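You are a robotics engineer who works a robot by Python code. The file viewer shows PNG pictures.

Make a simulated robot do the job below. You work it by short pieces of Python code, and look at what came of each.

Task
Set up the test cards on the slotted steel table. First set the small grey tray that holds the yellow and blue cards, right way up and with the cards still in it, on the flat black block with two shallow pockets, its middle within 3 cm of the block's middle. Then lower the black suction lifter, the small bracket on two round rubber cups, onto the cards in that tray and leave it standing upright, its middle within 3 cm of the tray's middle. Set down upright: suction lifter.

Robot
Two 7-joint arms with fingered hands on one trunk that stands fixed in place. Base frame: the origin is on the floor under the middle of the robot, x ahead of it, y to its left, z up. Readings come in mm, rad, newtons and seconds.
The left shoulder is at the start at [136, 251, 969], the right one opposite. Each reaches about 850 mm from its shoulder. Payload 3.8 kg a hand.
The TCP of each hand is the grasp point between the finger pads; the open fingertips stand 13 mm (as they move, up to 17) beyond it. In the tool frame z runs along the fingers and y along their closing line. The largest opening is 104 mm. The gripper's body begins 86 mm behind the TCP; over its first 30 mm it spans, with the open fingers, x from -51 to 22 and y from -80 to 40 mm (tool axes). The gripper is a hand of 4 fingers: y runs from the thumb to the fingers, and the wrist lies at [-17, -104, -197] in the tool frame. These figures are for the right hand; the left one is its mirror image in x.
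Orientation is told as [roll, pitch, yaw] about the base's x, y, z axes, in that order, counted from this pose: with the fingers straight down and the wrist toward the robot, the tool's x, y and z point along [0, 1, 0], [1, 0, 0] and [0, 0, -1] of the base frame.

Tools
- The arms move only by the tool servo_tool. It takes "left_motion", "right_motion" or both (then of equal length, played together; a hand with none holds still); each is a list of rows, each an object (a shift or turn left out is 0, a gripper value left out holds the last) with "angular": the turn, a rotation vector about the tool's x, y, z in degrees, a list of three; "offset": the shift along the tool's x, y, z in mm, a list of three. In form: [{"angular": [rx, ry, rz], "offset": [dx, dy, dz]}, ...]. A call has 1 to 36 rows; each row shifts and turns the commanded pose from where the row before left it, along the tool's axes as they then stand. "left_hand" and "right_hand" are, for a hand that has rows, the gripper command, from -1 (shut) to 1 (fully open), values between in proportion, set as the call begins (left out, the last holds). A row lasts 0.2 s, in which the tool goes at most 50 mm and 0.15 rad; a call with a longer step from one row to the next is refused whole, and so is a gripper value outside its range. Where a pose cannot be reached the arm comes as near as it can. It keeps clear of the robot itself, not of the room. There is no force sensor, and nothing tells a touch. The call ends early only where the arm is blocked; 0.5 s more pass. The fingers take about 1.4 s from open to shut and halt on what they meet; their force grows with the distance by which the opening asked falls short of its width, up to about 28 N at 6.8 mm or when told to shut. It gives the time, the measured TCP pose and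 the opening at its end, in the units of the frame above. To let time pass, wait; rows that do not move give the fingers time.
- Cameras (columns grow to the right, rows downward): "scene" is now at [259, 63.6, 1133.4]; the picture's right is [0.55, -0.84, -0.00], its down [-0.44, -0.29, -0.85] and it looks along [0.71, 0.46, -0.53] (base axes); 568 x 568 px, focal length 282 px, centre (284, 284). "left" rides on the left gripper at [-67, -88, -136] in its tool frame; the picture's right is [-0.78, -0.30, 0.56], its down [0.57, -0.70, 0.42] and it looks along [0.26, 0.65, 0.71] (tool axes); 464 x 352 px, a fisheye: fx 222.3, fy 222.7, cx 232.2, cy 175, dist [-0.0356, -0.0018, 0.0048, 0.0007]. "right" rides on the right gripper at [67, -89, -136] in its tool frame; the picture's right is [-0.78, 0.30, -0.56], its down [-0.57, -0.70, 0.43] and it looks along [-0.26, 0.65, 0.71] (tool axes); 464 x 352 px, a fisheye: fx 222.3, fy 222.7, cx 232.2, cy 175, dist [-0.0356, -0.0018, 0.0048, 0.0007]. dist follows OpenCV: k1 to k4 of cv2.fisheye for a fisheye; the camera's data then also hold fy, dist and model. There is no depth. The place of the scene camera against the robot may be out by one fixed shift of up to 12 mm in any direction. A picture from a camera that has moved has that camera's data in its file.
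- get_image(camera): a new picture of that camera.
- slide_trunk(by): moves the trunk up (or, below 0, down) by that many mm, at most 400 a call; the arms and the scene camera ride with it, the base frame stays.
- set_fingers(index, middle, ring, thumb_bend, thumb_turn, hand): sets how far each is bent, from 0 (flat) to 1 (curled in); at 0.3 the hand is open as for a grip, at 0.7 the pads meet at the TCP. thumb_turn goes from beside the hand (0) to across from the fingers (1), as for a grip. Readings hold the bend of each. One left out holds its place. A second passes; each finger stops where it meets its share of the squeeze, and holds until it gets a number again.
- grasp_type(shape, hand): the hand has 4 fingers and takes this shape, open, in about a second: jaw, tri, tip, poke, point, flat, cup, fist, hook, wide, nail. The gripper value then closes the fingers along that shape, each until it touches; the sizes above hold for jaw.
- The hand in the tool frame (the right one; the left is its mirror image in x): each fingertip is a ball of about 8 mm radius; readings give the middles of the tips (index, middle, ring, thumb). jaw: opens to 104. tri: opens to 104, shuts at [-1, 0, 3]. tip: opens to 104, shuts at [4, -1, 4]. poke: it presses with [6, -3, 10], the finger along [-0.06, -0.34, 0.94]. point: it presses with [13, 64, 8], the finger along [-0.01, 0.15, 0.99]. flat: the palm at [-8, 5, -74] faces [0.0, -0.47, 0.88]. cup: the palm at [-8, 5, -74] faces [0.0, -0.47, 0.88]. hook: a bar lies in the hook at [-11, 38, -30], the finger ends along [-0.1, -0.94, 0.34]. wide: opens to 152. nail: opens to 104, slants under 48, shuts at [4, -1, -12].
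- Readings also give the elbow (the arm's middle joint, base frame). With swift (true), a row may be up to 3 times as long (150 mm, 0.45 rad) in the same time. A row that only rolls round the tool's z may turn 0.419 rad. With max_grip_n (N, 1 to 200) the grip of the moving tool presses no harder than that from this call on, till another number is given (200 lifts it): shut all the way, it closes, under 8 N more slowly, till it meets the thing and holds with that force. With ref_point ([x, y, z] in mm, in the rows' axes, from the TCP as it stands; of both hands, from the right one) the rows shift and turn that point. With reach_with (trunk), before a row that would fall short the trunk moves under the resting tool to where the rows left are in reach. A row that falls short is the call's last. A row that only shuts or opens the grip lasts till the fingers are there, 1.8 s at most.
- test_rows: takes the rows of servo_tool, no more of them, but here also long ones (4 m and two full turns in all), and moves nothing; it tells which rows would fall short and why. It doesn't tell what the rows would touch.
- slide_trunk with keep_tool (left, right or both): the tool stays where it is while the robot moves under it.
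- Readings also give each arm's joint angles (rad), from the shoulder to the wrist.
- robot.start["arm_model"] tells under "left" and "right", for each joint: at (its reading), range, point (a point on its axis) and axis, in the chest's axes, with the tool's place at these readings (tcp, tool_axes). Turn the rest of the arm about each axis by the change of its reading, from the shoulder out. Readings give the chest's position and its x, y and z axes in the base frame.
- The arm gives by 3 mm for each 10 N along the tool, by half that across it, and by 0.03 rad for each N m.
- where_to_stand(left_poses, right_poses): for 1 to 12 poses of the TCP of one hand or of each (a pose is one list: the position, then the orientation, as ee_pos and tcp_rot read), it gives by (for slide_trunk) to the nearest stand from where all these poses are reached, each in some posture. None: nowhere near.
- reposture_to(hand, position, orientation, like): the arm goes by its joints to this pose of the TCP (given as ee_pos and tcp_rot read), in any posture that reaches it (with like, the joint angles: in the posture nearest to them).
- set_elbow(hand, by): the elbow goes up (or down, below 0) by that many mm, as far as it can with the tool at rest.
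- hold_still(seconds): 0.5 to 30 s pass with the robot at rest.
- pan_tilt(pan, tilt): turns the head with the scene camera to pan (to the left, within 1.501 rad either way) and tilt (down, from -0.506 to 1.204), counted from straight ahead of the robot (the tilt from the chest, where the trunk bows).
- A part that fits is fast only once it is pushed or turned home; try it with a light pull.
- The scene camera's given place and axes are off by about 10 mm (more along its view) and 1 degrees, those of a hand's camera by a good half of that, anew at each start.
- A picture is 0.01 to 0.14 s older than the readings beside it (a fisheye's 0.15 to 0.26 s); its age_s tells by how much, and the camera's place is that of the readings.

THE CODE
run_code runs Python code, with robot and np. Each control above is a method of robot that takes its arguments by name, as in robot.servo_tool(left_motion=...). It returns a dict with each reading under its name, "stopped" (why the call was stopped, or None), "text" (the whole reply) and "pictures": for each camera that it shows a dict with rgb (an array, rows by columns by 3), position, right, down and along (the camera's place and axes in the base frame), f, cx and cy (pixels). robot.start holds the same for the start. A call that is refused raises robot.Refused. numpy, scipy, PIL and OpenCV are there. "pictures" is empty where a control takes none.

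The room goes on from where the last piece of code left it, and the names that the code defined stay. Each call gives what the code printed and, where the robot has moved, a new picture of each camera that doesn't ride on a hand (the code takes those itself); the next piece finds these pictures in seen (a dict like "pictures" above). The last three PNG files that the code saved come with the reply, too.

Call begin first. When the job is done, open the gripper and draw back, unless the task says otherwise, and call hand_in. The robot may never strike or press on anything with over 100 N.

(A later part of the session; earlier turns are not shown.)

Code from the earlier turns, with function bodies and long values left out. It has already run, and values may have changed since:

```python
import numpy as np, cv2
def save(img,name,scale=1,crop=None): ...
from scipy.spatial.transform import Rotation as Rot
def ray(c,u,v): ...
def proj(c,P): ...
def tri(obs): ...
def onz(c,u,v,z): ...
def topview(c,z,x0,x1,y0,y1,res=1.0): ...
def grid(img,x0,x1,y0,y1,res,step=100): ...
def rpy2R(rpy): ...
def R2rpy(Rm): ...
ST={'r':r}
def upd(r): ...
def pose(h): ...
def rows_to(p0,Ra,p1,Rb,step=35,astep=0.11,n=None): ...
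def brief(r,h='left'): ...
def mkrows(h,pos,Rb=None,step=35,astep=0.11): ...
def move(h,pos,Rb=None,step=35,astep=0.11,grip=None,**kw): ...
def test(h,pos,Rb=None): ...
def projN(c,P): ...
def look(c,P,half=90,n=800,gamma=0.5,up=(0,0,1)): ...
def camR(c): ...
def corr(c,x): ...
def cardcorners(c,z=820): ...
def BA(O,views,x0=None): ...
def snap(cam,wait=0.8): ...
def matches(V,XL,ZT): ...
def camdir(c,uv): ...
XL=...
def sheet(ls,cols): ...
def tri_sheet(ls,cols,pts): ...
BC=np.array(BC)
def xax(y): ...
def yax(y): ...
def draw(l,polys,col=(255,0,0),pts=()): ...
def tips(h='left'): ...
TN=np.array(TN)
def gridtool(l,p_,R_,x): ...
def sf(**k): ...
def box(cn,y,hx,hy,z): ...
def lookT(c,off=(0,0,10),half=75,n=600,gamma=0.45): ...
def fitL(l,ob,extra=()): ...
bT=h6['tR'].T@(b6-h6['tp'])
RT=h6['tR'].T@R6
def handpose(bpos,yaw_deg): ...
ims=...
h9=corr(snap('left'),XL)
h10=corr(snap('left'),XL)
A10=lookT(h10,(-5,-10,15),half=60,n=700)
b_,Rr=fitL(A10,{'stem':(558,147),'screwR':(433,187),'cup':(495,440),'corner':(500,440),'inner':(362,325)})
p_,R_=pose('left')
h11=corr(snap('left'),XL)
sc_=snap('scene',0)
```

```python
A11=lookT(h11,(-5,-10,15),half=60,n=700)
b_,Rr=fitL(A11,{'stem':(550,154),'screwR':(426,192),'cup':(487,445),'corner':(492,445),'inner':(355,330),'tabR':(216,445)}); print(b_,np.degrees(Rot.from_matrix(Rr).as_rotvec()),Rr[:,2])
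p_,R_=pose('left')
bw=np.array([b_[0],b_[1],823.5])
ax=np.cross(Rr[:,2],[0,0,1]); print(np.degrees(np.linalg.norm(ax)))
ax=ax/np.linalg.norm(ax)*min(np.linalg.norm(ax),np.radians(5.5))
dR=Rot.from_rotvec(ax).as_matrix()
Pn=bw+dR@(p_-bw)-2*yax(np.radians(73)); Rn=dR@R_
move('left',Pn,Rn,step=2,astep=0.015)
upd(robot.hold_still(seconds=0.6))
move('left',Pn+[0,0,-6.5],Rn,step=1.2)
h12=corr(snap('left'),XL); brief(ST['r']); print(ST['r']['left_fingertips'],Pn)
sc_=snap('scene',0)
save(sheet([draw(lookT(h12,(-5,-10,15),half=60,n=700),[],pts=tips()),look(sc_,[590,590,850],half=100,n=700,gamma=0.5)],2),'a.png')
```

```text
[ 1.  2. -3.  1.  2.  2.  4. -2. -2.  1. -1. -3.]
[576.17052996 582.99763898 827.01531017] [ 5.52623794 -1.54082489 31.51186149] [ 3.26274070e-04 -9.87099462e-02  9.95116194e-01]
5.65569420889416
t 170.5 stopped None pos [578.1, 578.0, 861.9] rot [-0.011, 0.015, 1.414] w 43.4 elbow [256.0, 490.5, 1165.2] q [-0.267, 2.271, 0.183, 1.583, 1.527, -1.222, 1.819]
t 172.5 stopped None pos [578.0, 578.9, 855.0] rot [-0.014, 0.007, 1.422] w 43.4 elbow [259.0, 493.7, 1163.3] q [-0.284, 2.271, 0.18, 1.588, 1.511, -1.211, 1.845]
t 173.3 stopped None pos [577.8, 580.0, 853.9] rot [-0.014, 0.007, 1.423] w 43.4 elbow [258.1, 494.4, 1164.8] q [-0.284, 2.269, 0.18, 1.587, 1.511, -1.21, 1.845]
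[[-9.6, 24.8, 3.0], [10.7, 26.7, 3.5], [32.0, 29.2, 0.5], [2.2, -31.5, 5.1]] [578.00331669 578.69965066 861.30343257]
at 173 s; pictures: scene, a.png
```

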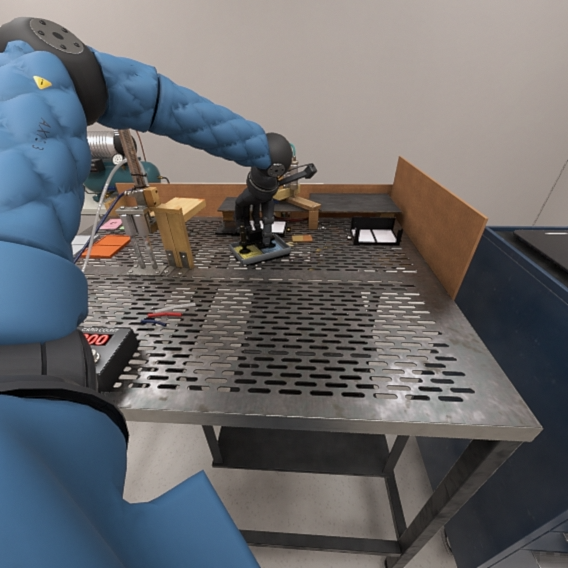

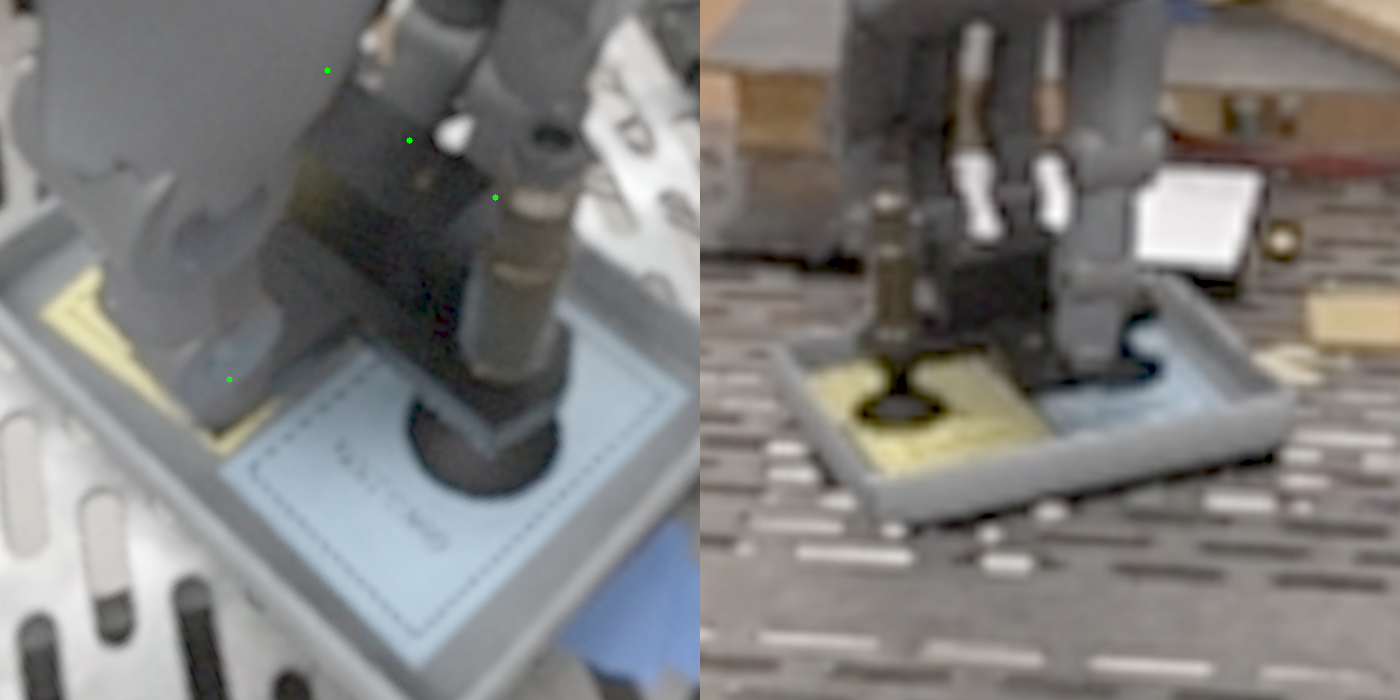

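```python
sf(index=0.52,middle=0.51,ring=0.5,thumb_bend=0.48)
sf(index=0.45,middle=0.45,ring=0.45,thumb_bend=0.36)
h13=corr(snap('left'),XL); brief(ST['r']); print(ST['r']['left_fingertips'])
sc_=snap('scene',0)
save(sheet([draw(lookT(h13,(-5,-10,15),half=75,n=700),[],pts=tips()),look(sc_,[590,590,850],half=100,n=700,gamma=0.5)],2),'a.png')
```

```text
{'index': 0.52, 'middle': 0.51, 'ring': 0.5, 'thumb_bend': 0.48} None 54.9 [[-9.4, 30.3, 4.4], [10.4, 33.3, 4.5], [32.5, 34.4, 0.0], [0.1, -37.5, 3.3]] [0.52, 0.51, 0.5, 0.48, 1.0]
{'index': 0.45, 'middle': 0.45, 'ring': 0.45, 'thumb_bend': 0.36} None 78.4 [[-9.4, 40.1, 3.8], [11.4, 39.7, 3.8], [32.9, 41.1, 0.2], [0.0, -53.3, 2.9]] [0.45, 0.45, 0.45, 0.36, 0.98]
t 176.3 stopped None pos [577.5, 580.6, 854.3] rot [-0.014, 0.007, 1.423] w 78.6 elbow [258.1, 494.4, 1164.8] q [-0.284, 2.271, 0.18, 1.588, 1.511, -1.211, 1.845]
[[-9.4, 40.1, 3.8], [11.4, 39.7, 3.8], [32.9, 41.1, 0.2], [0.0, -53.3, 2.9]]
at 176 s; pictures: scene, a.png
```

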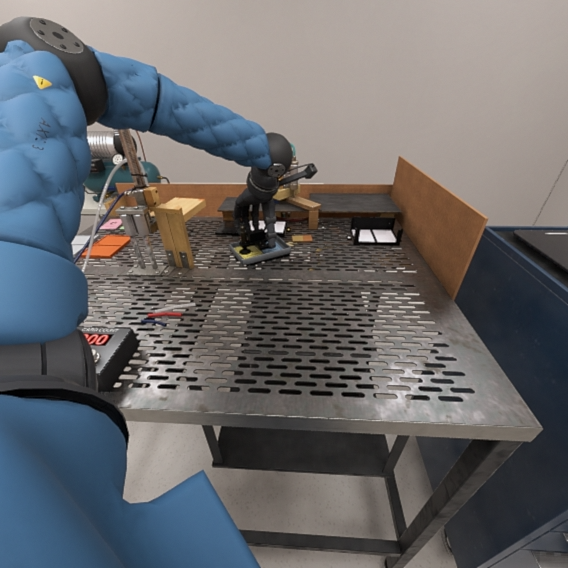

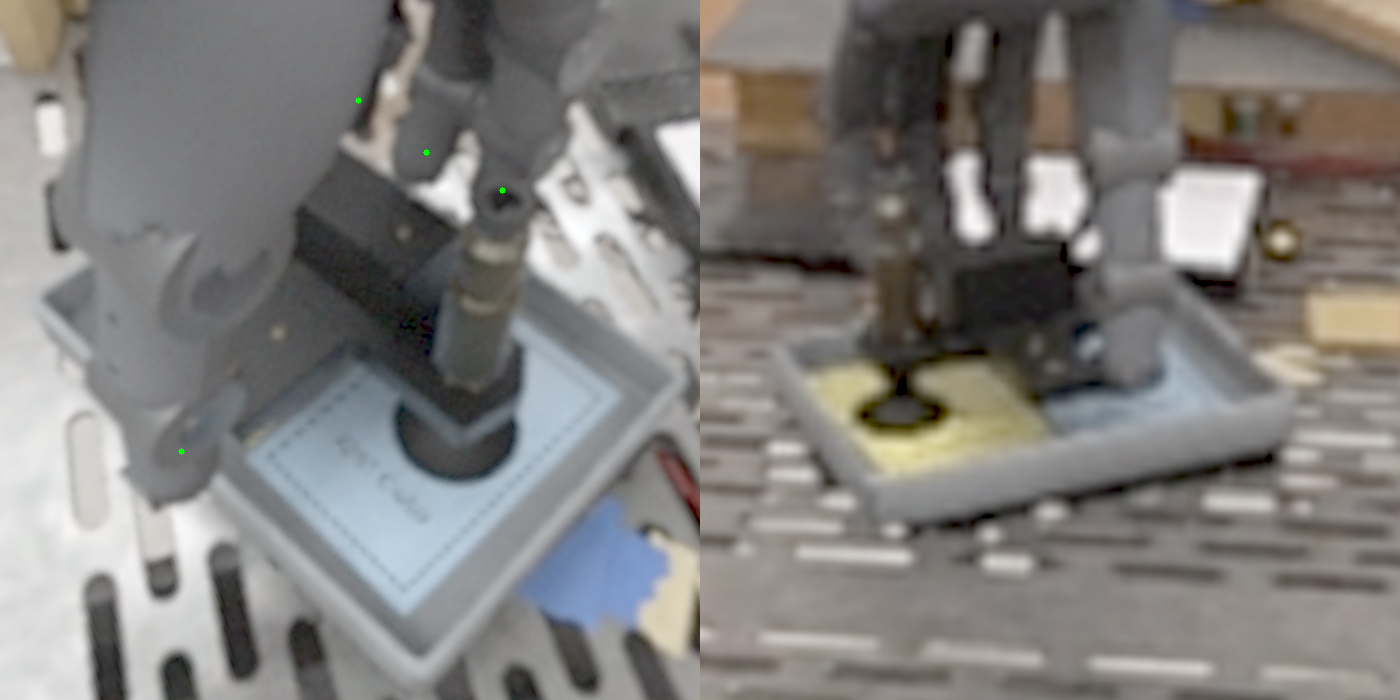

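```python
p_,R_=pose('left')
move('left',p_+[0,0,20],R_,step=4)
move('left',p_+[0,0,85],R_,step=12)
k1=corr(snap('left'),XL)
move('left',[560,560,945],[0,0,0.9],step=15)
k2=corr(snap('left'),XL)
move('left',[545,560,945],[0,0,0.3],step=15)
k3=corr(snap('left'),XL)
move('left',[490,490,930],[0,0,1.3],step=15)
k4=corr(snap('left'),XL)
KL=[look(c,[578,583,835],half=100,n=700,gamma=0.6) for c in (k1,k2,k3,k4)]
save(sheet(KL,2),'a.png')
```

```text
t 177.7 stopped None pos [576.7, 579.7, 874.5] rot [-0.016, 0.007, 1.423] w 78.6 elbow [255.0, 494.3, 1169.4] q [-0.248, 2.276, 0.185, 1.574, 1.534, -1.243, 1.806]
t 179.3 stopped None pos [578.6, 581.3, 939.0] rot [-0.016, 0.007, 1.423] w 78.6 elbow [242.5, 483.5, 1186.8] q [-0.166, 2.309, 0.223, 1.492, 1.611, -1.344, 1.674]
t 181.4 stopped None pos [560.7, 558.2, 945.4] rot [0.003, 0.002, 0.895] w 78.6 elbow [182.4, 522.7, 1162.3] q [0.098, 2.119, 0.168, 1.719, 1.484, -1.208, 1.26]
t 183.8 stopped None pos [545.5, 559.5, 945.7] rot [0.003, -0.002, 0.296] w 78.7 elbow [141.8, 563.2, 1088.3] q [0.382, 1.836, 0.093, 1.707, 1.566, -1.145, 0.494]
t 187.0 stopped None pos [488.7, 490.9, 926.8] rot [0.001, 0.0, 1.297] w 78.7 elbow [169.8, 510.0, 1186.5] q [0.178, 2.19, 0.157, 2.059, 1.508, -1.501, 1.899]
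at 188 s; pictures: scene, a.png
```

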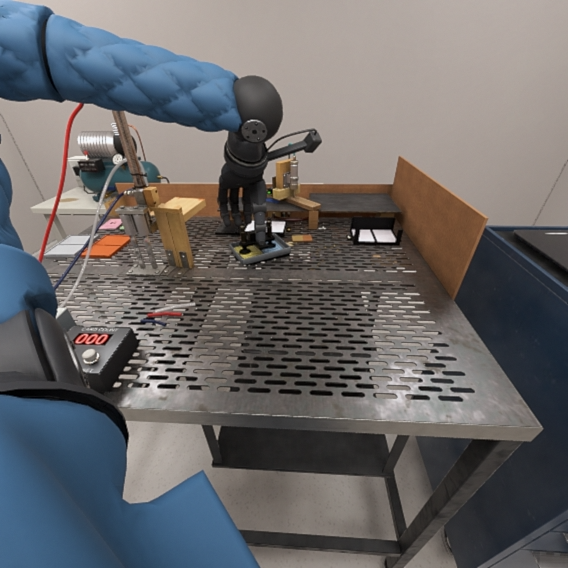

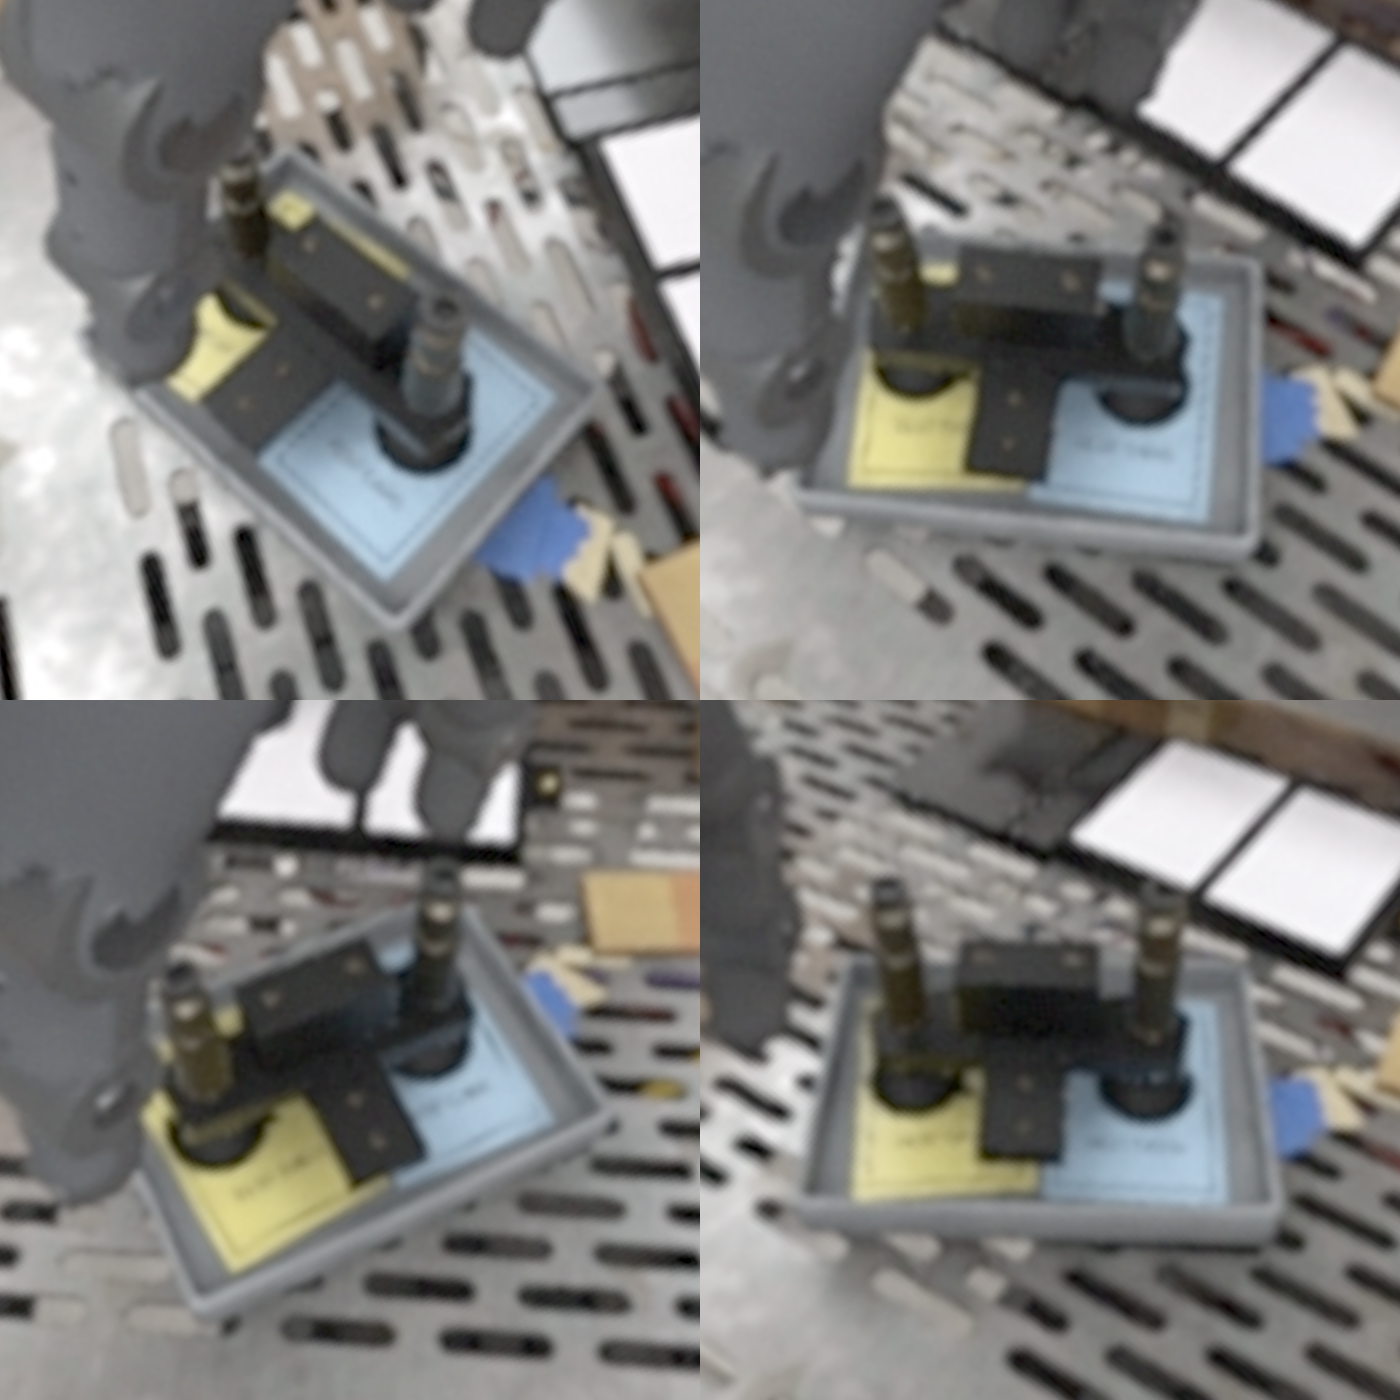

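```python
TF=[]
for pts in ([(283,152),(842,962)],[(601,392),(1259,262),(462,897),(1250,962)],[(395,622),(1252,541),(610,1112),(1277,1208)],[(140,398),(798,497),(200,1307),(797,1203)]):
    t=tri_sheet(KL,2,pts);print(t);TF.append(t[0])
TF=np.array(TF);tc=TF.mean(0);print('tray',tc,'to block',np.linalg.norm((tc-BC.mean(0))[:2]))
Q={}
for n,pts in dict(stemL=[(237,160),(885,213),(180,979),(888,886)],stemR=[(441,305),(1168,232),(440,876),(1162,892)],cupR=[(423,430),(1142,390),(1147,1087)],cupL=[(920,362),(217,1130),(917,1078)],tab2=[(247,403),(1009,442),(376,1141),(1021,1124)]).items():
    Q[n]=tri_sheet(KL,2,pts); print(n,Q[n])
mid=(Q['stemL'][0]+Q['stemR'][0])/2; cm=(Q['cupL'][0]+Q['cupR'][0])/2
print('lifter',mid,cm,'to tray',np.linalg.norm((cm-tc)[:2]),'tilt',np.degrees(np.arctan2(np.linalg.norm((mid-cm)[:2]),mid[2]-cm[2])))
move('left',[470,420,1030],[0,0,0.9],step=25)
r=upd(robot.grasp_type(shape='jaw',hand='left'))
move('left',[440,370,1090],[0,0,0.5],step=25,grip=1)
upd(robot.hold_still(seconds=3)); brief(ST['r'])
kf=snap('scene',0); save(kf['rgb'],'a.png',2)
save(look(kf,[610,610,850],half=170,n=900,gamma=0.7)['rgb'],'b.png')
```

```text
(array([523.5, 638.5, 828.9]), [0.4, 0.4])
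(array([646.1, 607. , 831.1]), [0.4, 0.7, 1.8, 1.8])
(array([623.9, 522.5, 828.3]), [0.6, 0.3, 0.6, 1.0])
(array([505.4, 559.9, 802.4]), [15.7, 6.1, 1.5, 9.3])
tray [574.725 581.975 822.675] to block 5.976882548620169
stemL (array([539.5, 595.9, 889.3]), [3.0, 0.6, 1.9, 1.9])
stemR (array([604.4, 578.5, 892.8]), [1.0, 0.9, 1.2, 0.9])
cupR (array([605.4, 576.3, 818.4]), [0.8, 1.2, 0.7])
cupL (array([539.2, 596.3, 815.4]), [1.1, 1.0, 1.3])
tab2 (array([562.9, 553.2, 842.1]), [0.4, 0.5, 0.8, 0.7])
lifter [571.95 587.2  891.05] [572.3 586.3 816.9] to tray 4.958452379523246 tilt 0.7461245791486691
t 189.2 stopped None pos [469.8, 420.7, 1028.4] rot [0.003, -0.005, 0.899] w 78.7 elbow [131.6, 501.7, 1204.6] q [0.38, 2.225, 0.34, 2.096, 1.698, -1.541, 1.518]
t 191.3 stopped None pos [440.0, 371.2, 1091.5] rot [-0.003, 0.0, 0.504] w 95.7 elbow [108.1, 507.1, 1200.9] q [0.485, 2.19, 0.51, 2.059, 1.883, -1.546, 1.145]
t 194.3 stopped None pos [440.0, 371.4, 1091.2] rot [-0.003, 0.002, 0.506] w 95.7 elbow [108.1, 507.1, 1200.9] q [0.485, 2.19, 0.508, 2.059, 1.883, -1.546, 1.147]
at 194 s; pictures: scene, a.png, b.png
```

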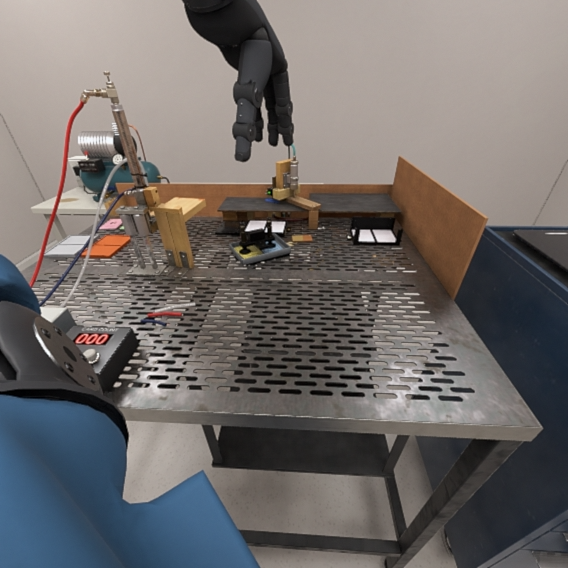

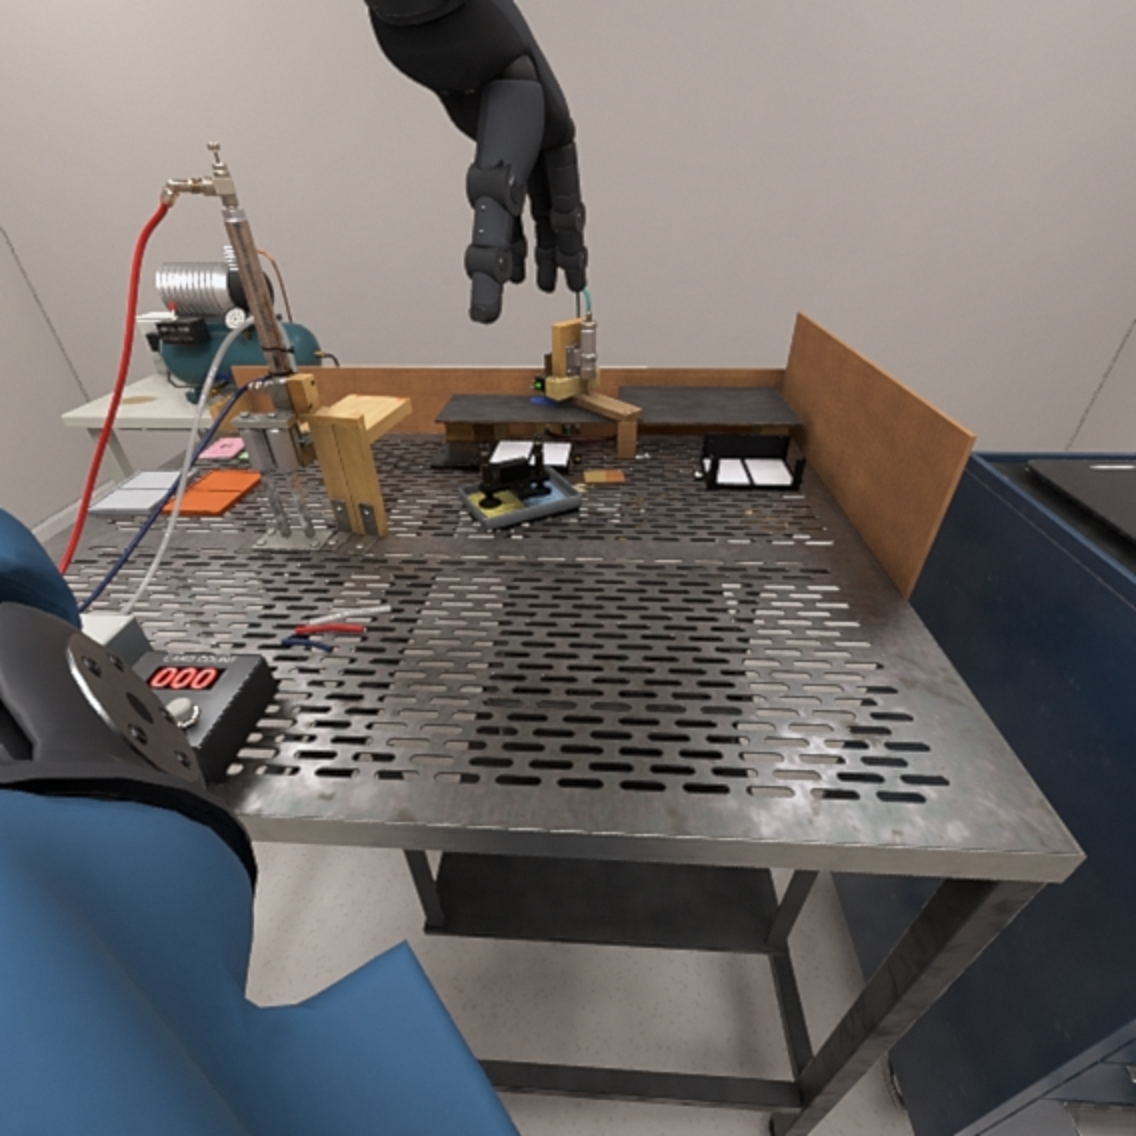

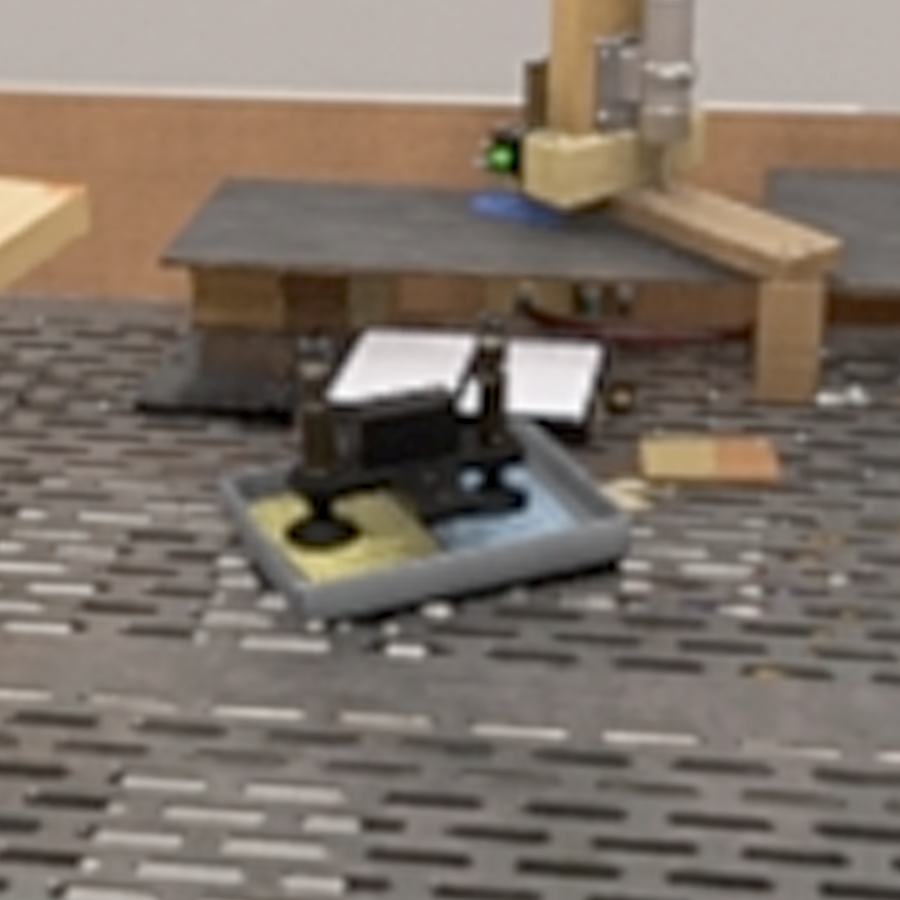

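```python
t=tri_sheet(KL,2,[(798,497),(200,1307),(797,1203)]);print(t);TF[3]=t[0]
tc=TF.mean(0);print(TF,tc,'tray-block',np.linalg.norm((tc-BC.mean(0))[:2]),'lifter-tray',np.linalg.norm((cm-tc)[:2]))
n=np.linalg.svd(TF-tc)[2][2];print('tilt',np.degrees(np.arccos(abs(n[2]))))
```

```text
(array([503. , 553.5, 823.7]), [1.4, 0.5, 0.9])
[[523.5 638.5 828.9]
 [646.1 607.  831.1]
 [623.9 522.5 828.3]
 [503.  553.5 823.7]] [574.125 580.375 828.   ] tray-block 6.460891966284577 lifter-tray 6.1996975732691695
tilt 3.04789958424283
at 194 s; pictures: none, as the robot has not moved
```

Request:
hand_in()

```text
Handed in.
```

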